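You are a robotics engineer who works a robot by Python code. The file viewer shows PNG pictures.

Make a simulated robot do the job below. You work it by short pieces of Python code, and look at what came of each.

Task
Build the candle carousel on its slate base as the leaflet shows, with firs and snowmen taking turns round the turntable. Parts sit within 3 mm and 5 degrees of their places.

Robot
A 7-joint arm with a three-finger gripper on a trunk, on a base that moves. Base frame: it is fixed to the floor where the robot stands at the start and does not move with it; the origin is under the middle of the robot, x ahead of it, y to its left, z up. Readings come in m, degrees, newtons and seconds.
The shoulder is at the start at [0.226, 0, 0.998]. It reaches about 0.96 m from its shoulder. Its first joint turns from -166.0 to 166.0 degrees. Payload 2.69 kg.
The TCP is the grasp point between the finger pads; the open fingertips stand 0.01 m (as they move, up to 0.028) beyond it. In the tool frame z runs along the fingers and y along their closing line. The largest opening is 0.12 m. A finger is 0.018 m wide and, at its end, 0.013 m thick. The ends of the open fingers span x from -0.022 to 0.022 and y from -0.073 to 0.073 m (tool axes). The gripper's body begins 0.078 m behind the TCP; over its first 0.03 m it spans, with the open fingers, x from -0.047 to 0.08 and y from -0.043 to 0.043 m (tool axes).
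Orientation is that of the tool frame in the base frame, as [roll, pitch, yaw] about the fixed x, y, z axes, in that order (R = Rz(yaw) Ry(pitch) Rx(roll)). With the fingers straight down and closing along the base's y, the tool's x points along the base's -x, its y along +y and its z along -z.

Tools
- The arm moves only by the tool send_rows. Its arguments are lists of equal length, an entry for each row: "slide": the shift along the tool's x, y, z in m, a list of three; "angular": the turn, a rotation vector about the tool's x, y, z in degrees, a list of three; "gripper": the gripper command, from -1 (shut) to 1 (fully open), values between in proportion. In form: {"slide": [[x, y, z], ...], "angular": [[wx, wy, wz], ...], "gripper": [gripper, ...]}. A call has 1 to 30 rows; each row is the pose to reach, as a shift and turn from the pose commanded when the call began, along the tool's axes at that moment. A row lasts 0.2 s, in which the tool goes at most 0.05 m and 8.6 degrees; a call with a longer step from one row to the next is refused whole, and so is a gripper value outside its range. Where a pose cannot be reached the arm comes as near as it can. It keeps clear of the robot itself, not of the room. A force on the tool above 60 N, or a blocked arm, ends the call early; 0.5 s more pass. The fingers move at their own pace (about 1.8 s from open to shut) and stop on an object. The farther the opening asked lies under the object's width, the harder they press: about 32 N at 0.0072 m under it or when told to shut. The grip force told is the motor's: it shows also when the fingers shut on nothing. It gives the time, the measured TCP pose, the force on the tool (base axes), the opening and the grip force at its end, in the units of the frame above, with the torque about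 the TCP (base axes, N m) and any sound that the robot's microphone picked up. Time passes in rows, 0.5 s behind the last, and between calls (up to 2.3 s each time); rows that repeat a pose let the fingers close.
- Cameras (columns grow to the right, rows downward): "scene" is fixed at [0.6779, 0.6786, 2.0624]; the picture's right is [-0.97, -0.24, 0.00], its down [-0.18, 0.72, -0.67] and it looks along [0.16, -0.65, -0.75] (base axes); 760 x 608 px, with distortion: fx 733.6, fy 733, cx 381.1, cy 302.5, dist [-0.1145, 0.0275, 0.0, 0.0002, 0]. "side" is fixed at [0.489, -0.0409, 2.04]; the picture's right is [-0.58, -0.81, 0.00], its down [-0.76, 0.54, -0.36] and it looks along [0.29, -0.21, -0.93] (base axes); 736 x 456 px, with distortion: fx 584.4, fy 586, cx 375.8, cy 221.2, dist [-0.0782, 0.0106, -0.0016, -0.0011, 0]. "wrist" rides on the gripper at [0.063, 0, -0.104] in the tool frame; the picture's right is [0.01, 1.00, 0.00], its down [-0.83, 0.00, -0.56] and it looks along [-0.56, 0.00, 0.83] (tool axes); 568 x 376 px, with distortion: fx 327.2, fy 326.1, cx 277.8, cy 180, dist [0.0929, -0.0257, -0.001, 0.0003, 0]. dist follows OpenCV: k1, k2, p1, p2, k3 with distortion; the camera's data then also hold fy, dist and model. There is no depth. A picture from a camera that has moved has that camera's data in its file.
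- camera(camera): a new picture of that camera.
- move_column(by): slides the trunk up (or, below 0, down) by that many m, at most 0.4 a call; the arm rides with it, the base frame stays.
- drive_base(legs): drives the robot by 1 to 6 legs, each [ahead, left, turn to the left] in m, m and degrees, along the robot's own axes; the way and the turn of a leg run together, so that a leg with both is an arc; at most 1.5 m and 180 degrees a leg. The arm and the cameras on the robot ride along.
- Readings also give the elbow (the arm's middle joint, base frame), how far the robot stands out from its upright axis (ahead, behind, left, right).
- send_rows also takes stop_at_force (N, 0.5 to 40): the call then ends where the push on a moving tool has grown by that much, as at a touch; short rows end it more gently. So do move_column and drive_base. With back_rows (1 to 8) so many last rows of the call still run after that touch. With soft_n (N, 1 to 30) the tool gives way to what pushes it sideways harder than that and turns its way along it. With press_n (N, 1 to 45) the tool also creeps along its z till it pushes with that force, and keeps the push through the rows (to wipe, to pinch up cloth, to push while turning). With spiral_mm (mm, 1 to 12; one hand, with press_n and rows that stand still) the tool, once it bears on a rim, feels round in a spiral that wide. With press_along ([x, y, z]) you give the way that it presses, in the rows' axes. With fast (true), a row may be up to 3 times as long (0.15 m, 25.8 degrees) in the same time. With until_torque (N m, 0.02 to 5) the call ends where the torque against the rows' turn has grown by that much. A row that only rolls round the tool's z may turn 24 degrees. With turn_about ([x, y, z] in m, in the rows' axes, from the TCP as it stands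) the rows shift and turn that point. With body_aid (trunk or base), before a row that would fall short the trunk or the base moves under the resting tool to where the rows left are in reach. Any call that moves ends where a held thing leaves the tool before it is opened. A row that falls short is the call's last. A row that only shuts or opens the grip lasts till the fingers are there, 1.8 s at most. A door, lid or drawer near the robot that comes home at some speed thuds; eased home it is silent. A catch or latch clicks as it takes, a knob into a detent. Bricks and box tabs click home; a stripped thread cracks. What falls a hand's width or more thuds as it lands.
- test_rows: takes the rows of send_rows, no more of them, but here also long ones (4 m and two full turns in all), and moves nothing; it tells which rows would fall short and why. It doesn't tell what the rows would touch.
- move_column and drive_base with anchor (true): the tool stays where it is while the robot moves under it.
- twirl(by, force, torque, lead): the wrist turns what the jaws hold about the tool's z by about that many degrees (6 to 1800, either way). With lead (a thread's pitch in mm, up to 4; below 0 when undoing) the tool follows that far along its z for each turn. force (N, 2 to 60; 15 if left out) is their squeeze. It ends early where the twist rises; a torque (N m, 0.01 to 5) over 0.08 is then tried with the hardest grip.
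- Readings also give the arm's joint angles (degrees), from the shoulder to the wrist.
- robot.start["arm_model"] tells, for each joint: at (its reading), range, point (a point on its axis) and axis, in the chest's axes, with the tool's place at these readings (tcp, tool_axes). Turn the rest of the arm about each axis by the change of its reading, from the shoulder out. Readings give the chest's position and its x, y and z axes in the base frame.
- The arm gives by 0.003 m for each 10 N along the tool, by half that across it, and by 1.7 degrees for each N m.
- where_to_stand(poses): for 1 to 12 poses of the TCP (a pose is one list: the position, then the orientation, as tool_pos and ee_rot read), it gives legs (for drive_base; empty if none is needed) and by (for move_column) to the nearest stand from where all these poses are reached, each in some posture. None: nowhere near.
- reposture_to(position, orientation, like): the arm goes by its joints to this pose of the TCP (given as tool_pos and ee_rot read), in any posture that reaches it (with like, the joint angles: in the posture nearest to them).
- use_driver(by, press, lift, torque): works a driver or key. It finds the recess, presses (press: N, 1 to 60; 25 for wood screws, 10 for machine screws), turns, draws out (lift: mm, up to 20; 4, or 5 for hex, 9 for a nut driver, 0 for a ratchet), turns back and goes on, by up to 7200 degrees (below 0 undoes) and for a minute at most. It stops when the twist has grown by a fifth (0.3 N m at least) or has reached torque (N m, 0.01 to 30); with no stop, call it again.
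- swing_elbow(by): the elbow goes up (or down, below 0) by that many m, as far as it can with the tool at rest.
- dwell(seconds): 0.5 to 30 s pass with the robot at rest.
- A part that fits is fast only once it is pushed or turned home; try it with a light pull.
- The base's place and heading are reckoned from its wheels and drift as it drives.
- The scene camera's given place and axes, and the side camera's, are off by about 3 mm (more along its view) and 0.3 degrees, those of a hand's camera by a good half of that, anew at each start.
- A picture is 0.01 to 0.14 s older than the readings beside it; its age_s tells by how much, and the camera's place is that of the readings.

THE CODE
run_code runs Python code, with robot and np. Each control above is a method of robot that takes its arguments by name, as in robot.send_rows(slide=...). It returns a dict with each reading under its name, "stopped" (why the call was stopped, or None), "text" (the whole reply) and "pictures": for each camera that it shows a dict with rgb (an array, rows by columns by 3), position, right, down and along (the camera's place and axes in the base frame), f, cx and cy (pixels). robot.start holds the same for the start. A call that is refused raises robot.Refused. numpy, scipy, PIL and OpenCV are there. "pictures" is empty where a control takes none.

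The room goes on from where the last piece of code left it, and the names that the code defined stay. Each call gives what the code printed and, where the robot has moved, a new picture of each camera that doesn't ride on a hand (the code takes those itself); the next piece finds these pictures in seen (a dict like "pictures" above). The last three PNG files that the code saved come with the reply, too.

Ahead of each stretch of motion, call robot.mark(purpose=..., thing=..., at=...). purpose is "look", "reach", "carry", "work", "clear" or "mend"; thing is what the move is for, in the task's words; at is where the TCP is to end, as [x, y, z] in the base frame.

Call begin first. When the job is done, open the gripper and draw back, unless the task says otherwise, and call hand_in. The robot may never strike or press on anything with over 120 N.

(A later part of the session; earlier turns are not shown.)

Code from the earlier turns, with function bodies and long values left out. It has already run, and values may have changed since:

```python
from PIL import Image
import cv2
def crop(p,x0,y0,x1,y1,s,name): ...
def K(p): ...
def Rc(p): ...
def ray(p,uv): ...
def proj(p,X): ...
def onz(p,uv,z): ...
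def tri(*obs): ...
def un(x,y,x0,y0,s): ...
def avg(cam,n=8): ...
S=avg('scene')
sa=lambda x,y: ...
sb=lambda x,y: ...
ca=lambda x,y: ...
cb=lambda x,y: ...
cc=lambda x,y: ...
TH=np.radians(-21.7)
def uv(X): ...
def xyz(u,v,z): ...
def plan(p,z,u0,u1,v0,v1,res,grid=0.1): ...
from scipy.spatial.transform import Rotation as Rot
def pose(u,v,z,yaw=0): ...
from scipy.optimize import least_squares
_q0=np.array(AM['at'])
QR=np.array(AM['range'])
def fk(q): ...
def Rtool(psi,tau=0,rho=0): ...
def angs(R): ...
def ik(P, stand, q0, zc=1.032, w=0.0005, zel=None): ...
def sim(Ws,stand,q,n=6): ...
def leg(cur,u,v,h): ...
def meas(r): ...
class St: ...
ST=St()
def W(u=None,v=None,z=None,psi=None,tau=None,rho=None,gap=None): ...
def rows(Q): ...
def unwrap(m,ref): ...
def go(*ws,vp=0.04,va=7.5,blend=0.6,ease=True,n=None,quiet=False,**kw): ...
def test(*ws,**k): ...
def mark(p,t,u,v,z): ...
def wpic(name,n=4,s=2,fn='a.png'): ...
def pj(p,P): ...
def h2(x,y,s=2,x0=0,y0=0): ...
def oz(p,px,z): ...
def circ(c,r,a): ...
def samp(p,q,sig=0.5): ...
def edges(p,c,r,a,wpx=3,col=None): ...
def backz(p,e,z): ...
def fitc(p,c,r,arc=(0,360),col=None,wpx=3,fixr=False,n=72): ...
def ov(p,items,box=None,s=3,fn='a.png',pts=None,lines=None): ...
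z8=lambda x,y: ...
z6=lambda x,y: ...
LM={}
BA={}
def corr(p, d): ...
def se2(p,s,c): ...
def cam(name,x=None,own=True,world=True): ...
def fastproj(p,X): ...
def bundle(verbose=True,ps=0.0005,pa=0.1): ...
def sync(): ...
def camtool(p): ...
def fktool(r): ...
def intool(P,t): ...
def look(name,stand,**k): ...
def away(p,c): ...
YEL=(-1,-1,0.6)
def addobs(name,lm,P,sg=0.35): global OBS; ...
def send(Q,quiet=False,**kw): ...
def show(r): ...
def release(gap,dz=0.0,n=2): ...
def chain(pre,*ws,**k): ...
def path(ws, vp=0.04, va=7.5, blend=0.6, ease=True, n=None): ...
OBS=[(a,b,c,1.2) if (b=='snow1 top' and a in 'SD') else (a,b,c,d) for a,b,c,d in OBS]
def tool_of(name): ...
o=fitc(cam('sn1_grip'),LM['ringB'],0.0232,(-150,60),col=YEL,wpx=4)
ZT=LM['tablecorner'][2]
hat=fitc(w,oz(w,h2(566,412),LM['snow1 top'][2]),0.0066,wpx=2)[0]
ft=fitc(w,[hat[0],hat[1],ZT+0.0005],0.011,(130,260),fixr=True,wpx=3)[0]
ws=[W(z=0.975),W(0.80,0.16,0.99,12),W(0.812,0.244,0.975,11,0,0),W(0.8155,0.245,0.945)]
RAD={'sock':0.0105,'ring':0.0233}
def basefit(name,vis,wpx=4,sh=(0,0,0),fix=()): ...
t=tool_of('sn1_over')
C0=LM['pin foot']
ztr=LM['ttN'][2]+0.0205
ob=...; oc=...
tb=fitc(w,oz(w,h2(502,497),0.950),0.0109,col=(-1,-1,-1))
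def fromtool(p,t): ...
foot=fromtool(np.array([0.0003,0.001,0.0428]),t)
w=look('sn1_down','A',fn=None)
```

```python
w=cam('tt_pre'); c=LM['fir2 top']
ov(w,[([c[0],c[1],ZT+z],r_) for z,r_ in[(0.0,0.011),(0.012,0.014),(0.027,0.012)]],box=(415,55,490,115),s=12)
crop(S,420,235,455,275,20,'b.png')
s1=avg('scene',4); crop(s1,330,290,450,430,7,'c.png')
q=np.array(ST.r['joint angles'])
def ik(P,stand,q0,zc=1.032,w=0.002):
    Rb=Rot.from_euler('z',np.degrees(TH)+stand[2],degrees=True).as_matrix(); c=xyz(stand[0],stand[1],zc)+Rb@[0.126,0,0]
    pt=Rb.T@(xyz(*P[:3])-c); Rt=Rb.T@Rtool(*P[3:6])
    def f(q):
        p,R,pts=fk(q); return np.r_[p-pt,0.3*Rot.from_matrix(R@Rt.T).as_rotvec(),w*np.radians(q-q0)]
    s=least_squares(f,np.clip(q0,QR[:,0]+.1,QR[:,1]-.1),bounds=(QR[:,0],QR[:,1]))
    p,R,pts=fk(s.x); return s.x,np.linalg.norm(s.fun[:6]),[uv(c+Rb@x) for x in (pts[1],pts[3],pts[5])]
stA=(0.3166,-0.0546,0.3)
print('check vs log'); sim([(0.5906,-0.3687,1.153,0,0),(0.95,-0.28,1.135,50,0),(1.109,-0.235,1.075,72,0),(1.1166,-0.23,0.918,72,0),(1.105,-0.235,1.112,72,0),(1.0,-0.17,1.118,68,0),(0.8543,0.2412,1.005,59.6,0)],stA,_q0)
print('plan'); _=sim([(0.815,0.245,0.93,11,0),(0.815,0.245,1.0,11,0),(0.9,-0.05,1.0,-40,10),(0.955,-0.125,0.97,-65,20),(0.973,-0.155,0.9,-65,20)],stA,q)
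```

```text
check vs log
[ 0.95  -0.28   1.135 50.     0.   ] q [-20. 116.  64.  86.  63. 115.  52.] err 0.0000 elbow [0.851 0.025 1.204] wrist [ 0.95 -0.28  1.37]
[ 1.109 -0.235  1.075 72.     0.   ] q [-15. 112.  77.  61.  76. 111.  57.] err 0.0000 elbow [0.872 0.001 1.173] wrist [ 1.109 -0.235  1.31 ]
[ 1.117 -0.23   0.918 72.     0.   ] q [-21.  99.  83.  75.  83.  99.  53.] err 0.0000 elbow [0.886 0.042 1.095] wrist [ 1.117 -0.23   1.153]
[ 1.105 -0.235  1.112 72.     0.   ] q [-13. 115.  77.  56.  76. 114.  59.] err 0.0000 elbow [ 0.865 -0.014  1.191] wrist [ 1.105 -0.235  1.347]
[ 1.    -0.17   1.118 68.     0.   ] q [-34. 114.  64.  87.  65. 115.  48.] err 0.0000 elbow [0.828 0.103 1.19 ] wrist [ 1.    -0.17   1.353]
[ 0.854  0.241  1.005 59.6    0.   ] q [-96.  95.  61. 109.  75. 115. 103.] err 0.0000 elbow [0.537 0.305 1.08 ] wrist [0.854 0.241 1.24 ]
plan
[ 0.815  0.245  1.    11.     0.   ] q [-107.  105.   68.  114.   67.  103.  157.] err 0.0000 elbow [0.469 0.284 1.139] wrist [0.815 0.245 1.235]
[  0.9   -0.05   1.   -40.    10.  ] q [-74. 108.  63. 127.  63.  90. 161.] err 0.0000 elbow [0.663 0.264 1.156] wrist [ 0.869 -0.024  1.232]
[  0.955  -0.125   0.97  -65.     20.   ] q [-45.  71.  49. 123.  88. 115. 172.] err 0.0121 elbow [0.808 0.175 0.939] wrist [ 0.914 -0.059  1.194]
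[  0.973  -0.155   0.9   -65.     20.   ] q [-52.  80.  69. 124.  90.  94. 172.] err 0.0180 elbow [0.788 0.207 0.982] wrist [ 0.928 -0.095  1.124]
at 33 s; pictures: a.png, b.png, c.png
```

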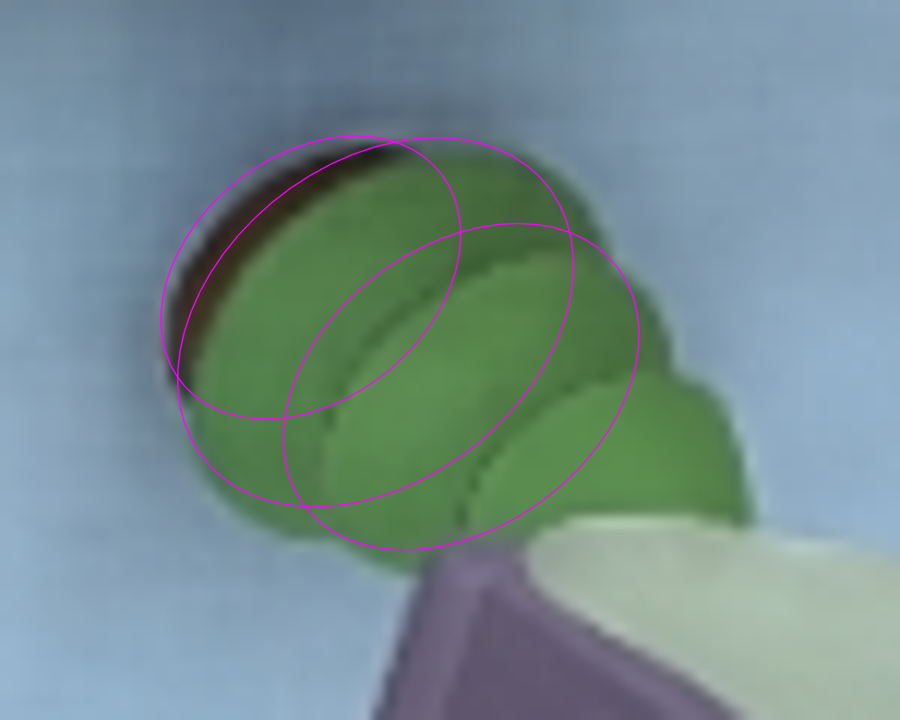

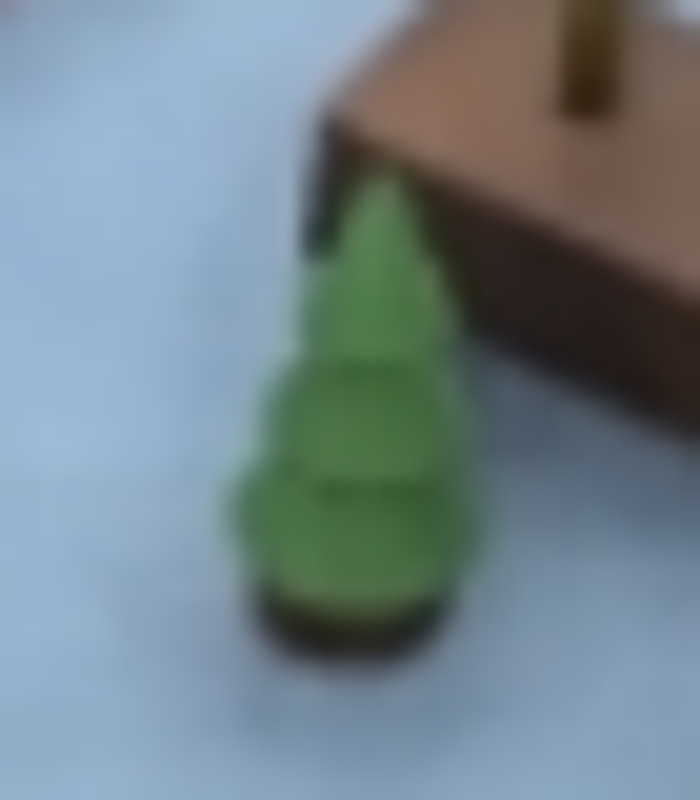

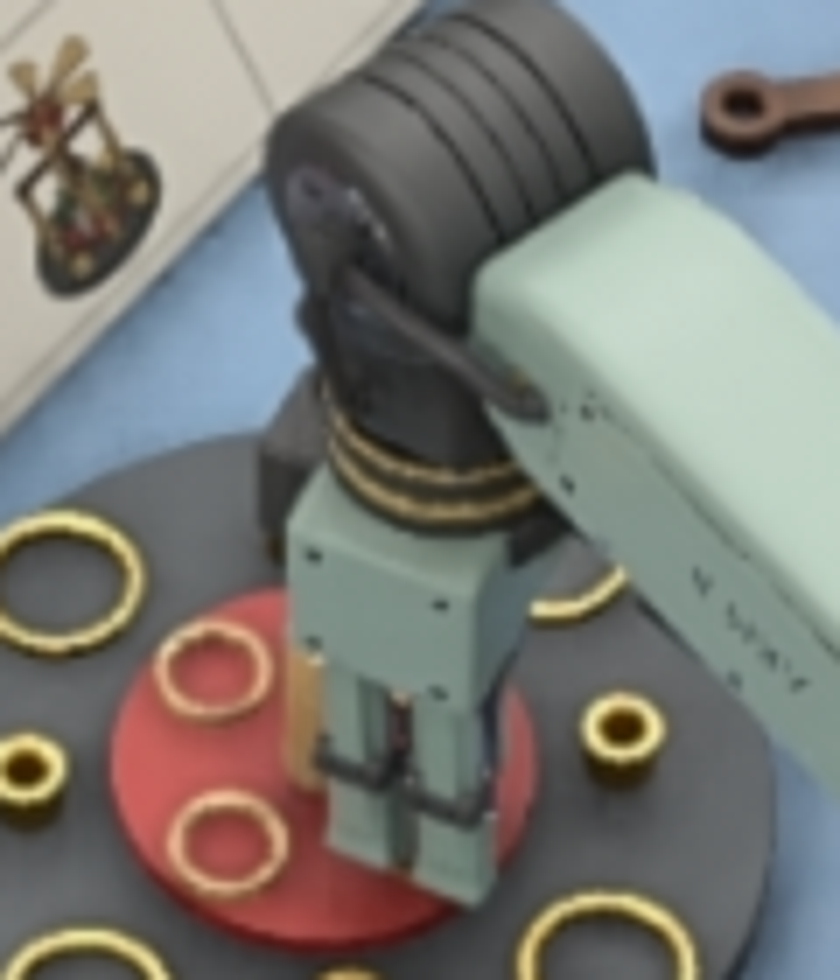

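```python
_=sim([(0.815,0.245,0.93,11,0),(0.815,0.245,1.0,11,0),(0.93,-0.05,1.0,-5,0),(0.974,-0.152,0.975,-10,0),(0.974,-0.155,0.9,-10,0)],stA,q)
mark('clear','snowman',0.815,0.245,1.0)
send(chain(release(0.046,0,2),W(u=0.812,z=1.0),vp=0.022),quiet=True)
w=look('sn1_after','A',fn='b.png')
mark('reach','fir',0.974,-0.155,0.895)
r=go(W(0.85,0.12,1.01,5,0,0,0.05),W(0.95,-0.09,1.0,-8),W(0.974,-0.152,0.97,-10),vp=[0.04,0.04,0.022])
w=look('f2_pre','A')
```

```text
[ 0.815  0.245  1.    11.     0.   ] q [-107.  105.   68.  114.   67.  103.  157.] err 0.0000 elbow [0.469 0.284 1.139] wrist [0.815 0.245 1.235]
[ 0.93 -0.05  1.   -5.    0.  ] q [-67. 117.  73. 117.  58.  91. 131.] err 0.0000 elbow [0.695 0.224 1.207] wrist [ 0.93  -0.05   1.235]
[  0.974  -0.152   0.975 -10.      0.   ] q [-47. 118.  82. 109.  61.  88. 127.] err 0.0000 elbow [0.782 0.155 1.206] wrist [ 0.974 -0.152  1.21 ]
[  0.974  -0.155   0.9   -10.      0.   ] q [-45. 114.  89. 113.  68.  81. 124.] err 0.0000 elbow [0.798 0.158 1.176] wrist [ 0.974 -0.155  1.135]
  cam-cmd [-1.1 -0.5  1.3] [-0.47 -0.14  0.31]  fk-cmd [-1.  -2.6  1.1]
t 38.7 | uvz [ 0.9711 -0.1533  0.9718] ang [-10.   -0.2   0.1] F [-0.2  1.1  0.2] M [ 0.   -0.01  0.  ] gap 0.0504 gf 0.0
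   q [-44.7, 108.9, 76.9, 109.2, 67.8, 95.6, 122.5] elbow [0.806 0.165 1.162]
   >> joints allow a turn about the tool's z of: [50.0, -300.0]
   meas-cmd mm [-2.9 -1.3  1.8] [ 0.  -0.2  0.1] rows 14
  cam-cmd [-2.6  0.2  2.6] [-0.13 -0.14  0.02]  fk-cmd [-1.9 -1.3  2. ]
at 39 s; pictures: scene, side, b.png, a.png
```

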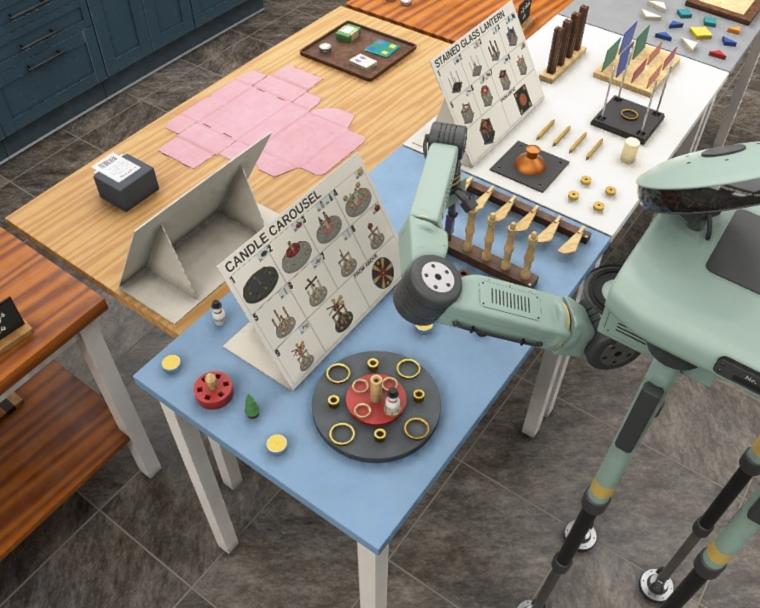

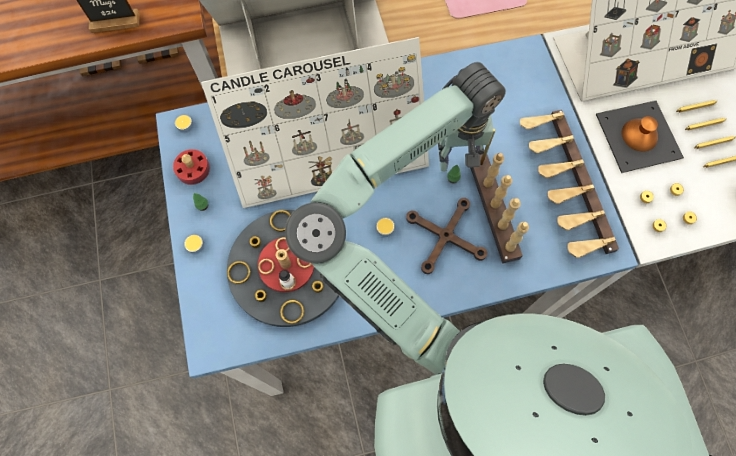

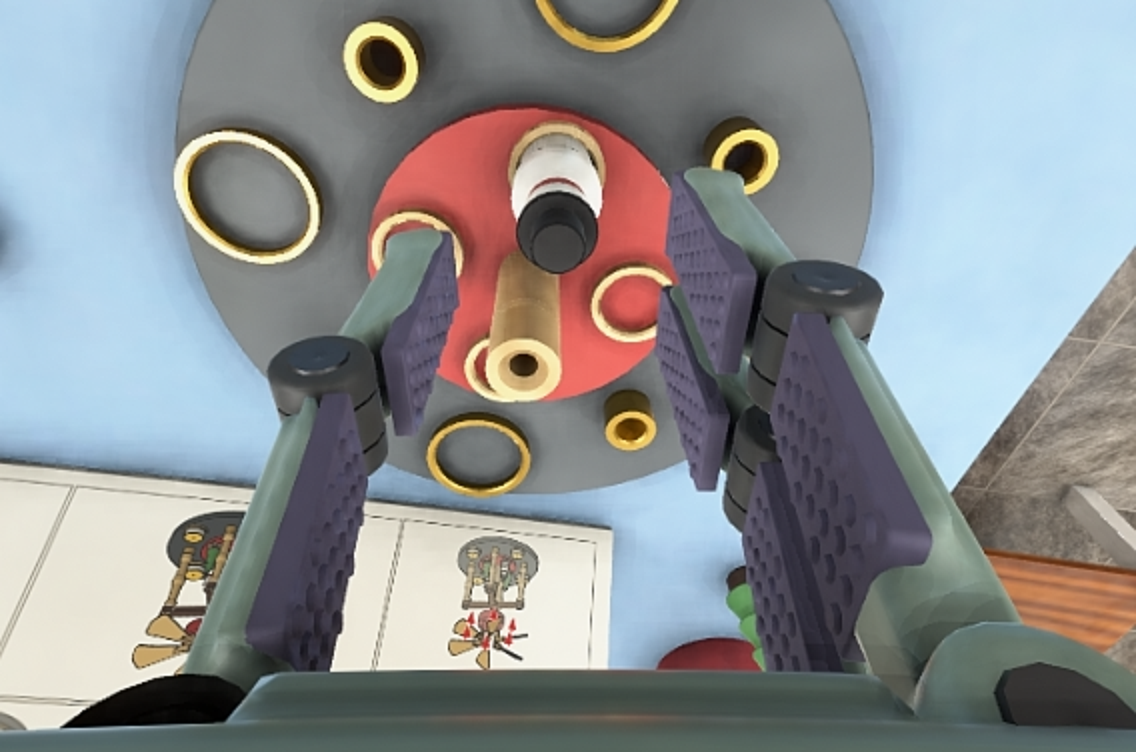

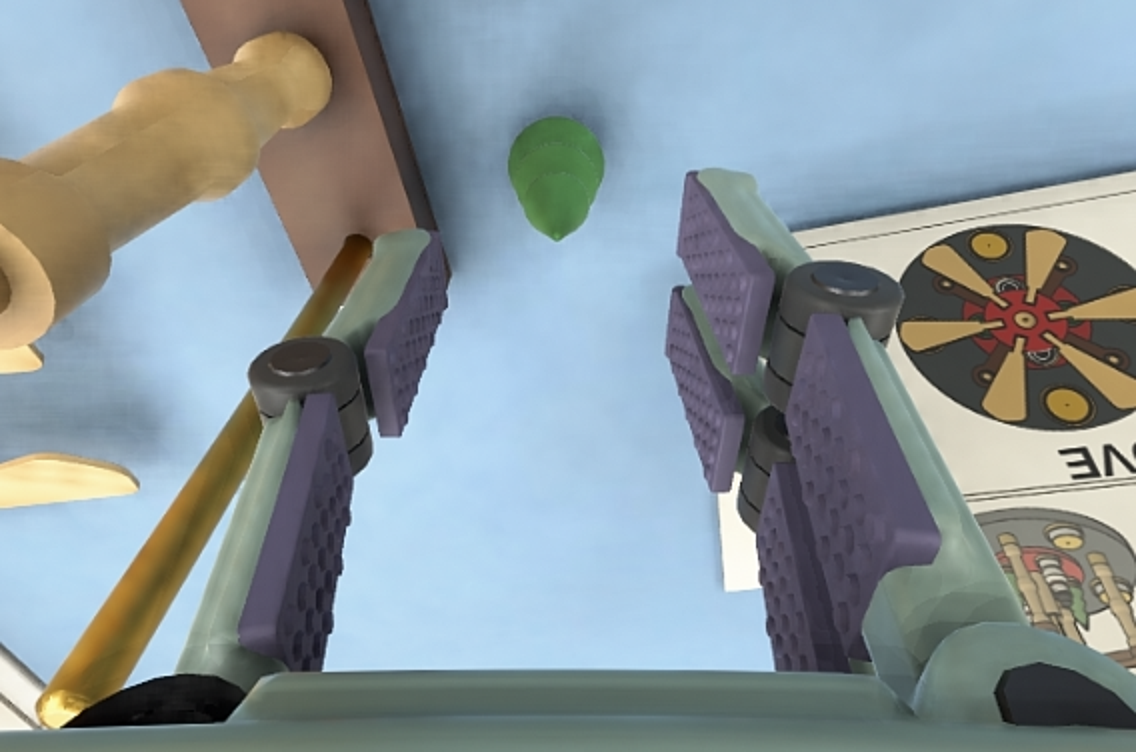

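```python
basefit('sn1_after',['sockBC','sockDA','ringB','ringA',('ringC',(-60,60))])
OBS+=[('f2_pre','fir2 top',h2(557,239),0.7),('f2_pre','rod foot',h2(357,249),1.0),('f2_pre','plate',h2(725,591),0.7)]
bundle(False,ps=0.0008); w=cam('f2_pre'); t=tool_of('f2_pre'); print(BA['cf2_pre'],t,LM['fir2 top'],LM['rod top'])
w2=cam('tt_pre')
o1=fitc(w,[*LM['fir2 top'][:2],ZT+0.015],0.014,(60,280),col=(0,0,1))
o2=fitc(w2,[*LM['fir2 top'][:2],ZT+0.015],0.014,(20,110),col=(0,0,1),fixr=True)
print(o1[:3],o2[:3])
c=o1[0]
T_=[(0.0,0.011),(0.015,0.0143),(0.031,0.0115),(0.046,0.0088)]
ov(w,[([c[0],c[1],ZT+z],r_) for z,r_ in T_],box=(245,50,315,130),s=10,pts=[[c[0],c[1],LM['fir2 top'][2]]])
ov(w2,[([c[0],c[1],ZT+z],r_) for z,r_ in T_],box=(415,55,490,115),s=10,fn='b.png')
print('rod top',tri((w,h2(58,708)),(cam('S'),cc(394,160)),(cam('D'),sb(556,269))))
```

```text
sockBC [-0.5  0.7] 10.56 0.07 72;  sockDA [-0.6  0.4] 10.51 0.11 72;  ringB [-0.6  0.6] 23.25 0.09 72;  ringA [-1.1  0.5] 23.16 0.12 68;  ringC [-0.4  0.7] 23.3 0.07 66;
[-0.0004 -0.0003  0.0006 -0.0009  0.0007 -0.0001] [  0.9713  -0.1522   0.9719 -10.1601  -0.1931  -0.0076] [ 0.972  -0.1519  0.9263] [ 0.9833 -0.2178  1.0285]
(array([ 0.9711, -0.1521,  0.8729]), np.float64(0.014878049920736613), 0.07748300978075752) (array([ 0.9735, -0.1522,  0.8729]), 0.014, 0.08930130560206012)
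rod top (array([ 0.8336, -0.5679,  1.0264]), [0.9, 0.3, 0.7])
at 39 s; pictures: a.png, b.png
```

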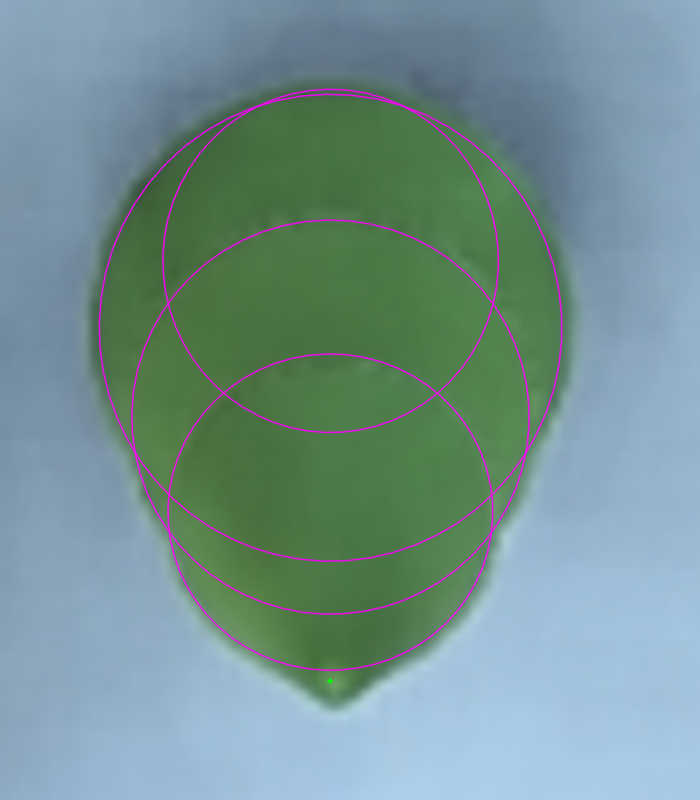

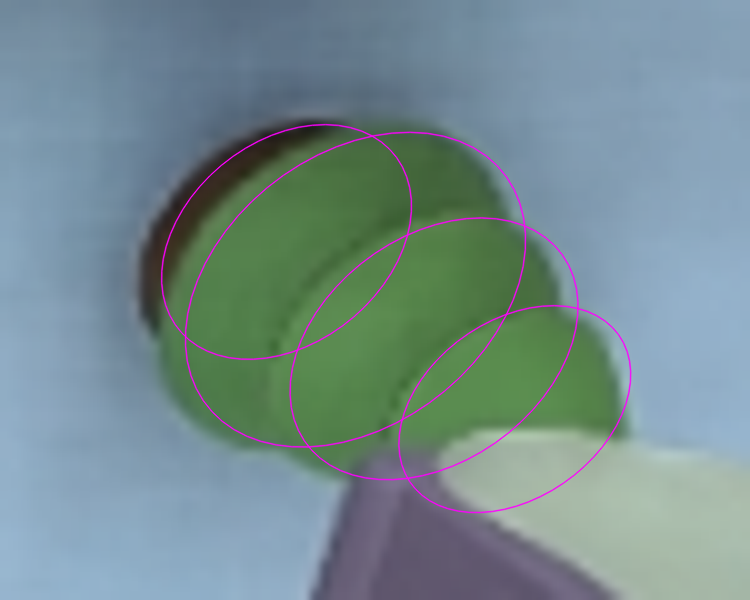

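```python
ST.cmd=t.copy()
r=go(W(0.9725,-0.152,0.958,-10,0,0,0.046),W(z=0.9045),vp=0.012)
w=look('f2_at','A',fn='b.png')
r=go(W(gap=0.018),n=1)
w=look('f2_grip','A')
```

```text
t 40.7 | uvz [ 0.9727 -0.1543  0.902 ] ang [-10.   -0.1   0.1] F [-1.   1.2 -0.2] M [ 0.03  0.02 -0.03] gap 0.0454 gf 0.0
   q [-44.7, 104.1, 83.6, 113.2, 74.5, 90.3, 120.9] elbow [0.815 0.172 1.127]
   >> joints allow a turn about the tool's z of: [50.0, -300.0]
   meas-cmd mm [ 0.2 -2.3 -2.5] [ 0.  -0.1  0.1] rows 8
  cam-cmd [ 1.  -0.4 -2.7] [-0.23 -0.17  0.05]  fk-cmd [ 0.9 -1.3 -2.7]
t 42.1 | uvz [ 0.9731 -0.1532  0.9031] ang [-10.   -0.1   0.1] F [0.6 0.2 5.3] M [-0.01  0.02 -0.01] gap 0.0248 gf 25.5
   q [-44.8, 104.3, 83.3, 113.1, 74.3, 90.4, 120.9] elbow [0.814 0.17  1.128]
   >> mean force: [0.1, 0.39, 2.2]
   >> joints allow a turn about the tool's z of: [50.0, -300.0]
   meas-cmd mm [ 0.6 -1.2 -1.4] [ 0.  -0.1  0.1] rows 1
  cam-cmd [ 0.3 -1.1  0.7] [-0.15 -0.    0.01]  fk-cmd [ 1.  -0.9  0.7]
at 42 s; pictures: scene, side, b.png, a.png
```

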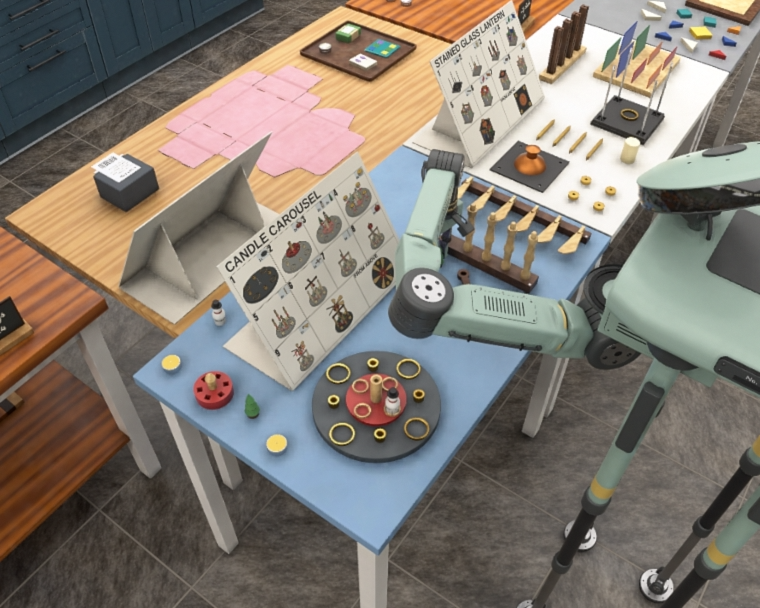

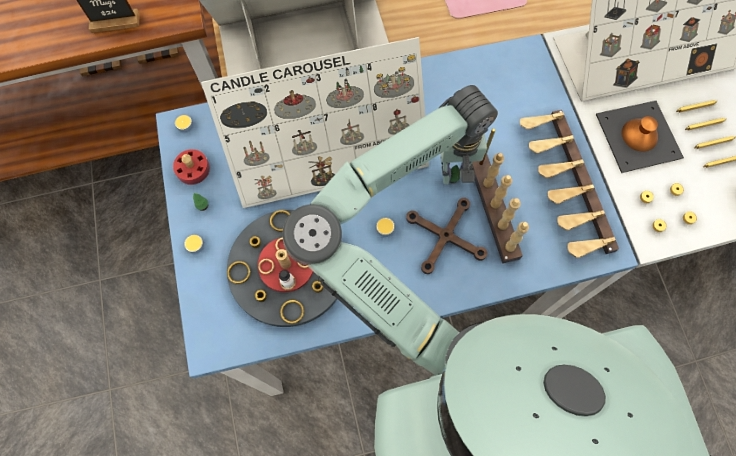

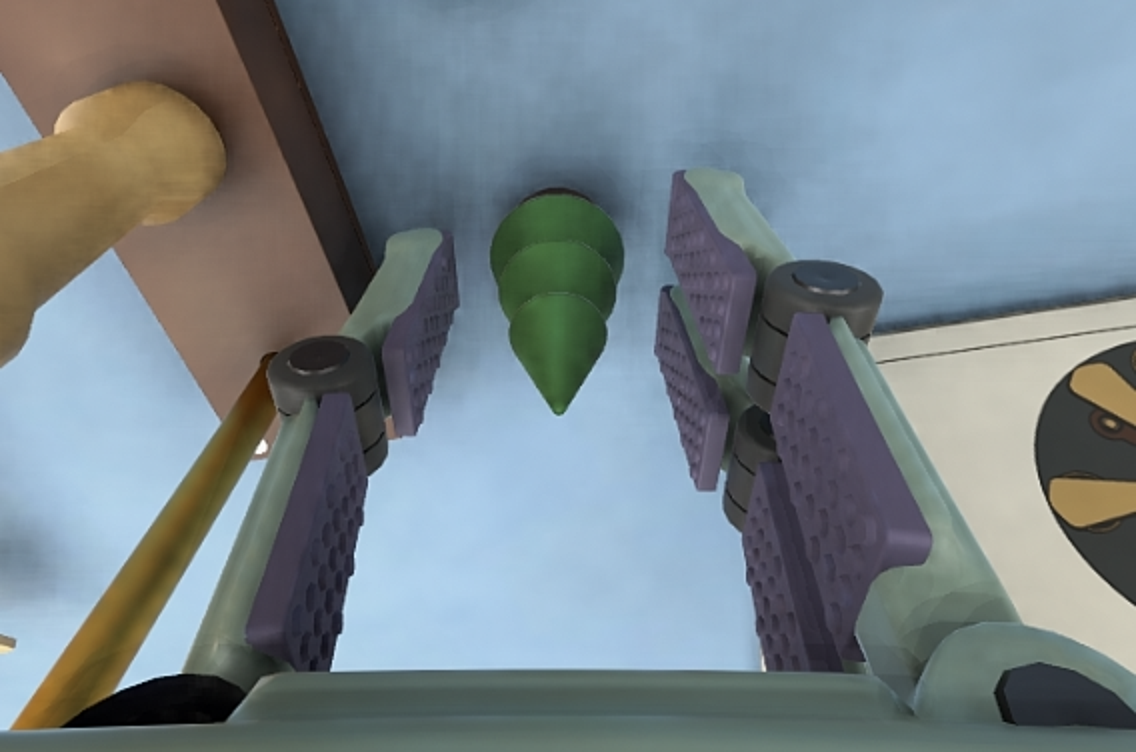

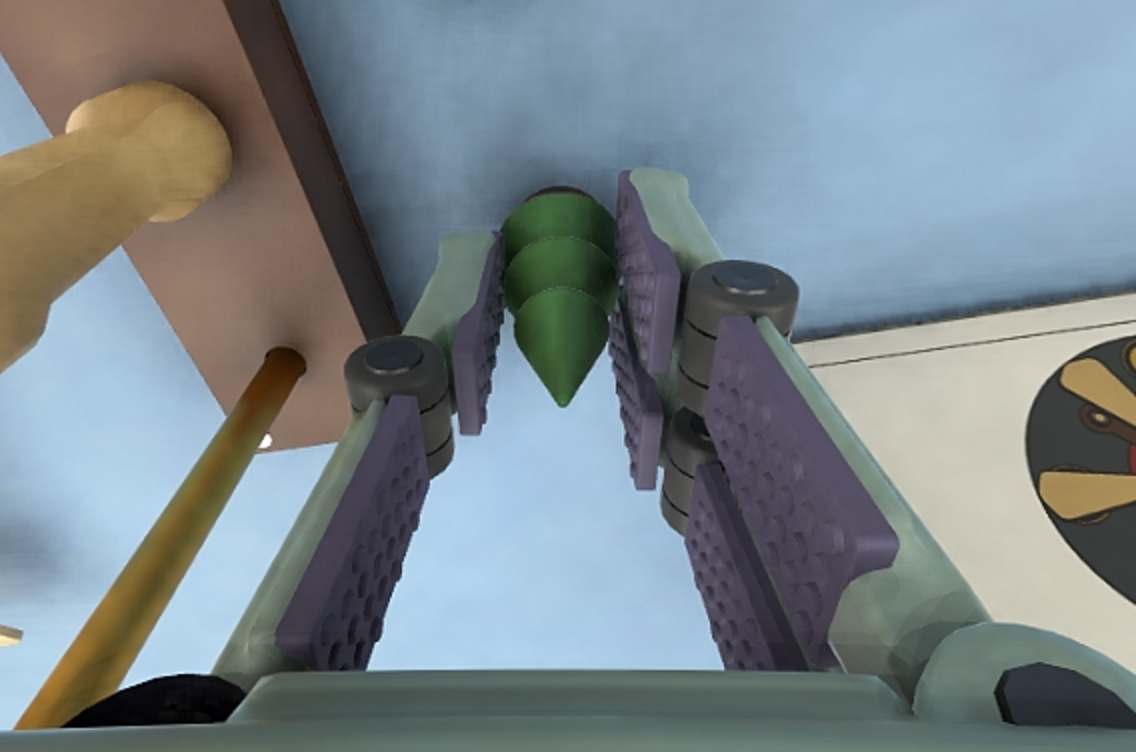

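```python
ws=[W(z=0.97,v=-0.149),W(0.95,-0.09,1.0,10),W(0.86,0.15,0.99,90),W(0.8535,0.2,0.975,101),W(0.853,0.2026,0.95)]
test(*ws)
mark('carry','fir',0.853,0.2026,0.933)
r=go(*ws,vp=[0.02,0.035,0.04,0.03,0.015],va=7.8)
w=look('f2_over','A')
```

```text
every row is in reach
t 46.8 | uvz [0.8538 0.2017 0.9476] ang [100.7   0.2   0.2] F [-0.4 -0.3  0.1] M [ 0.02  0.02 -0.03] gap 0.0232 gf 16.9
   q [-101.8, 107.5, 76.0, 118.8, 68.0, 93.4, 59.6] elbow [0.504 0.293 1.15 ]
   >> joints allow a turn about the tool's z of: [120.0, -30.0]
   meas-cmd mm [ 0.8 -0.9 -2.4] [-0.3  0.2  0.2] rows 22
  cam-cmd [ 1.4 -0.6 -1.2] [-0.37  0.04  0.06]  fk-cmd [ 1.7 -2.  -0.8]
at 47 s; pictures: scene, side, a.png
```

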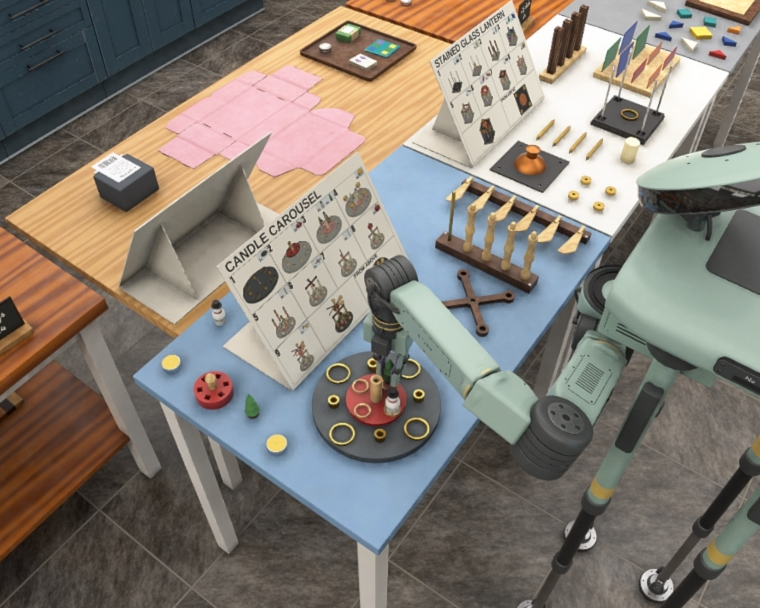

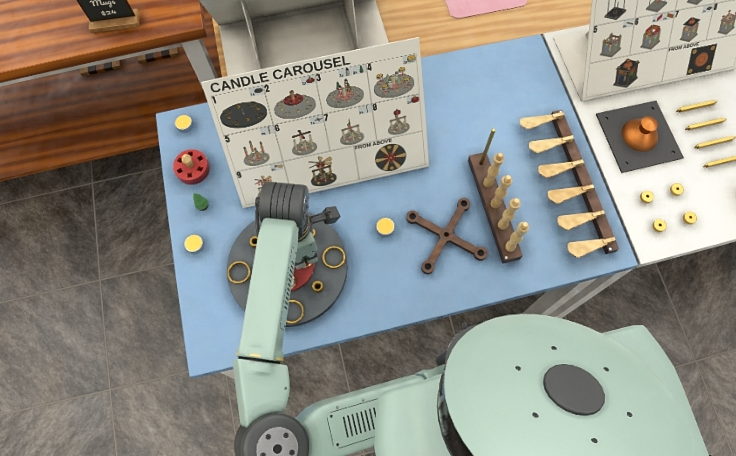

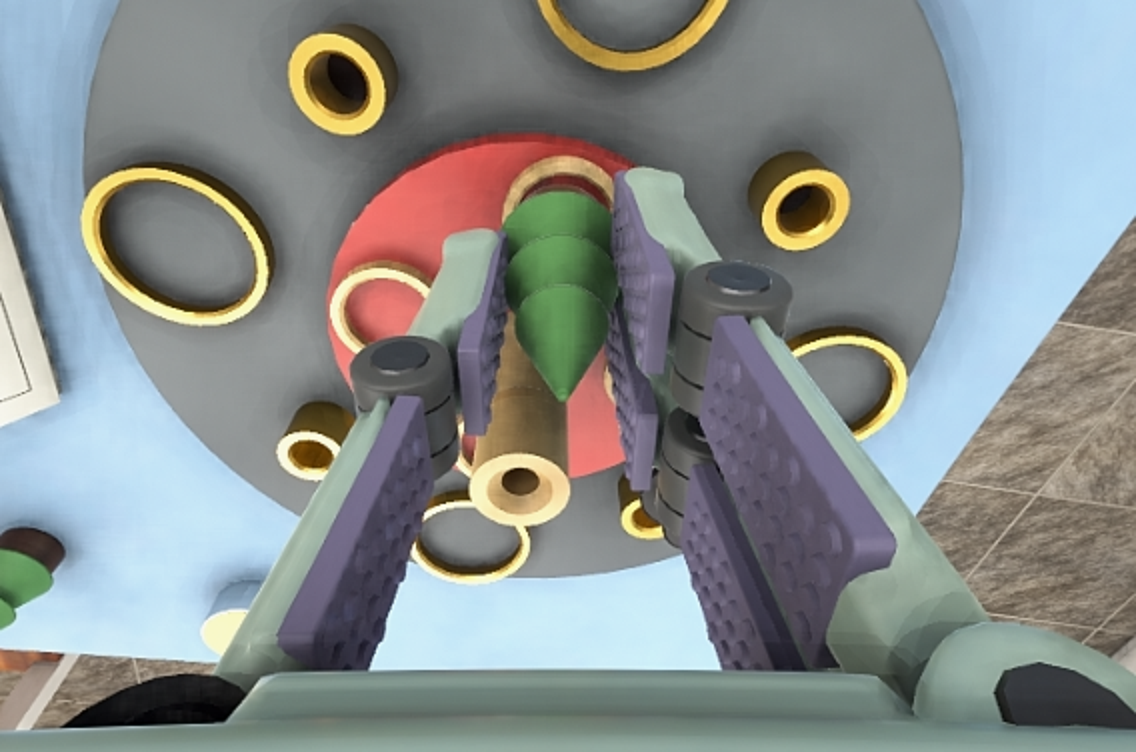

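```python
basefit('f2_over',['sockAB','sockBC','ringA',('sockDA',(0,200)),('ringB',(30,150)),('ringD',(20,170))])
OBS+=[('f2_over','leafBL',h2(59,402),1.0),('f2_at','fir2 top',h2(558,413),0.7),('f2_grip','rod foot',h2(286,364),1.0)]
bundle(False,ps=0.0008); w=cam('f2_over'); t=tool_of('f2_over'); print(BA['cf2_over'],t,LM['fir2 top'],(BA['mount'][:3]*1000).round(1))
C0=LM['pin foot']; print(C0); ZT=LM['tablecorner'][2]
wa=cam('f2_at'); 
oa=fitc(wa,[*LM['fir2 top'][:2],ZT+0.012],0.015,(70,270),col=(0,0,1)); print('rim1 on table',oa[:3])
ztr=0.891
oa=fitc(w,oz(w,h2(381,313),ztr),0.0158,(-100,80),col=(0,-1,-.5),fixr=True); print('ring A',oa[:3],np.degrees(np.arctan2(*(oa[0]-C0)[1::-1])),np.linalg.norm((oa[0]-C0)[:2]))
ob=fitc(w,[0.853,0.2026,ztr],0.0126,(215,335),col=(0,1,.5),fixr=True); print('ring B inner',ob[:3],np.degrees(np.arctan2(*(ob[0]-C0)[1::-1])),np.linalg.norm((ob[0]-C0)[:2]))
zf=t[2]-0.049
r1=fitc(w,[t[0],t[1],zf+0.012],0.015,(235,330),col=(1,-1,0),fixr=True); print('rim1',r1[:3],'tip',oz(w,h2(563,401),zf+0.0685))
ov(w,[(oa[0],0.0158),(ob[0],0.0126),(ob[0],0.0158),(r1[0],0.015),([*r1[0][:2],zf],0.011),([*r1[0][:2],zf+0.029],0.012)],box=(160,60,340,220),s=6)
```

```text
sockAB [-1.5 -0. ] 10.49 0.05 72;  sockBC [-1.1 -0.1] 10.48 0.05 72;  ringA [-1.4 -0. ] 23.23 0.06 72;  sockDA [-1.  -0.3] 10.5 0.11 42;  ringB [-1.4 -0.1] 23.3 0.05 68;  ringD [-0.9 -0.2] 23.3 0.13 72;
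[-0.0007 -0.0001 -0.0002 -0.0005 -0.0002  0.    ] [  0.8551   0.202    0.9489 100.6391   0.0083   0.0672] [ 0.9718 -0.1522  0.9268] [-0.4 -1.  -0.5]
[0.8557 0.2422 0.8797]
rim1 on table (array([ 0.9726, -0.1524,  0.8702]), np.float64(0.015102879434017403), 0.03945434027766148)
ring A (array([0.8965, 0.2405, 0.891 ]), 0.0158, 0.08388607600781639) -2.3650722889326596 0.04081068988385628
ring B inner (array([0.8527, 0.2022, 0.891 ]), 0.0126, 0.07043372568669819) -94.27747342171266 0.04011533886614325
rim1 (array([0.8541, 0.2022, 0.9119]), 0.015, 0.055423495036986854) tip [0.8541 0.2022 0.9684]
at 47 s; pictures: a.png
```

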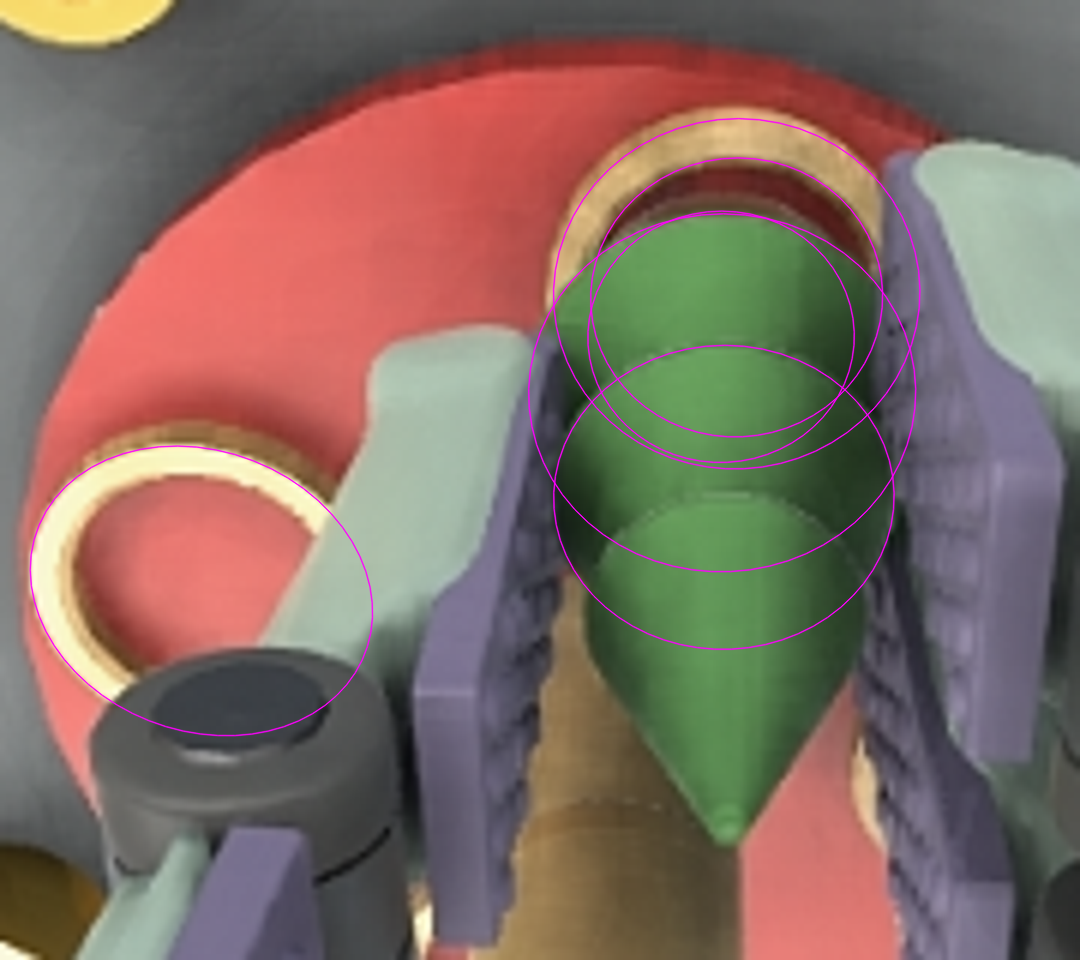

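```python
ST.cmd=t.copy()
r=go(W(t[0]-0.0009,t[1]+0.0002,t[2]-0.005,100.6,0,0),W(z=t[2]-0.02),vp=0.003,blend=0,ease=False,stop_at_force=3)
w=look('f2_down','A',fn=None); crop(w,150,50,400,280,4,'a.png')
```

```text
t 48.6 | uvz [0.8539 0.2014 0.9354] ang [100.7   0.2   0.2] F [0.4 0.9 0.7] M [ 0.01 -0.01  0.03] gap 0.0232 gf 17.4
   q [-101.8, 106.6, 77.5, 119.7, 69.5, 92.4, 59.3] elbow [0.505 0.293 1.142]
   >> joints allow a turn about the tool's z of: [110.0, -40.0]
   >> stopped in row 7: the force on the tool changed by as much as was asked; the commanded pose now lies on the row's line, as far along as the tool got
   meas-cmd mm [-0.2 -0.7 -0. ] [0.1 0.2 0.2] rows 7
  cam-cmd [-0.1  0.2 -0.8] [0.12 0.11 0.19]  fk-cmd [ 0.2 -1.2  0.1]
at 49 s; pictures: scene, side, a.png
```

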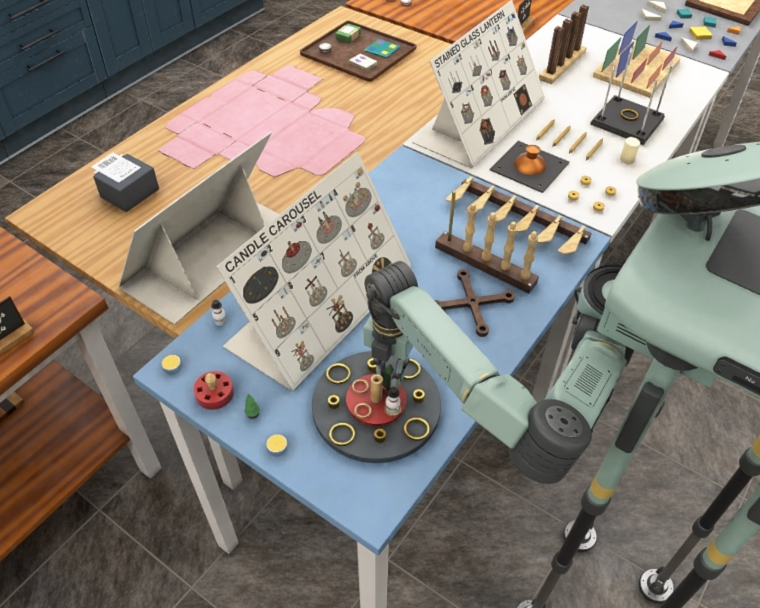

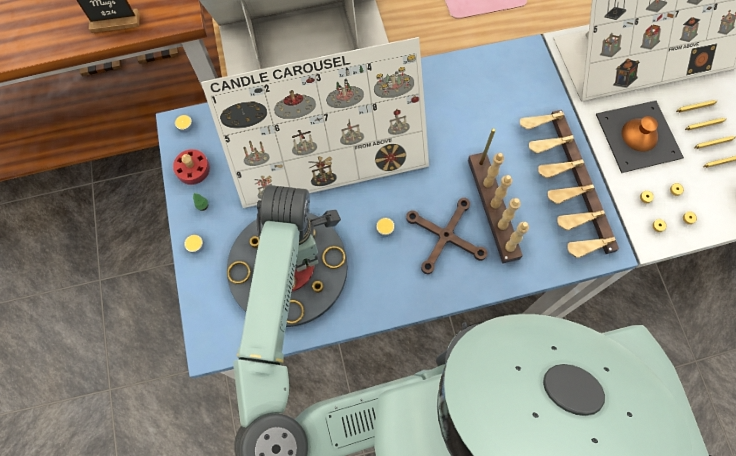

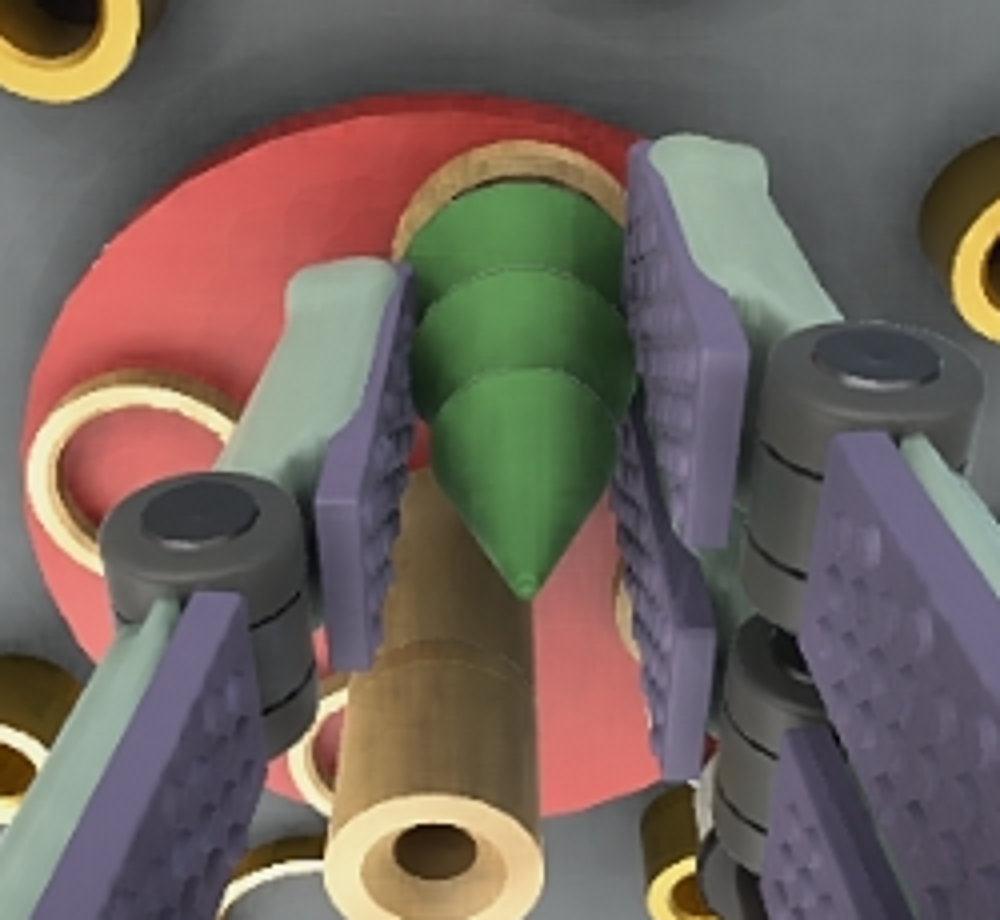

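```python
mark('clear','fir',0.82,0.08,1.07)
r=send(chain(release(0.044,0,2),W(v=0.2005,z=1.01),W(0.82,0.08,1.07,115,0,0,0.055),vp=[0.022,0.035]))
w=look('A_leave','A',fn='b.png')
def floorplan(names,u0=-0.1,u1=1.8,v0=-0.3,v1=1.7,res=0.004):
    ims=[]
    for n in names:
        p=cam(n); im=plan(p,0.0,u0,u1,v0,v1,res,0.2)
        for c in[(0.317,-0.055),(0.30,0.55),(0.55,0.93),(0.967,0.956)]: cv2.circle(im,(int((v1-c[1])/res),int((u1-c[0])/res)),int(0.306/res),(0,255,0),1)
        ims.append(im)
    return np.vstack([np.hstack(ims[:3]),np.hstack(ims[3:])])
Image.fromarray(floorplan(['D','S','tt_over','f2_over','sn1_after','A_leave'])).save('a.png')
print('other leaflet top L',oz(cam('S'),(123,283),1.125),oz(cam('S'),(135,231),1.125),oz(cam('S'),(271,133),1.125))
for z in(0.86,0.9):print('brown',oz(cam('S'),(107,307),z),oz(cam('D'),(205,30),z))
```

```text
t 51.6 | uvz [0.8168 0.0786 1.0693] ang [115.1  -0.1  -0.3] F [ 0.   0.5 -1.3] M [ 0.04  0.04 -0.08] gap 0.0552 gf 0.0
   q [-95.1, 111.5, 53.0, 122.8, 50.9, 105.7, 24.4] elbow [0.542 0.277 1.187]
   >> joints allow a turn about the tool's z of: [150.0, 0.0]
   meas-cmd mm [-3.2 -1.4 -0.7] [ 0.1 -0.1 -0.3] rows 11
  cam-cmd [-1.6 -0.6  1. ] [-0.08 -0.08 -0.42]  fk-cmd [-1.9 -0.8  0. ]
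other leaflet top L [1.2658 0.4423 1.125 ] [1.353  0.3384 1.125 ] [ 1.3529 -0.0483  1.125 ]
brown [1.4883 0.388  0.86  ] [1.5099 0.3334 0.86  ]
brown [1.4514 0.4045 0.9   ] [1.4748 0.327  0.9   ]
at 52 s; pictures: scene, side, b.png, a.png
```

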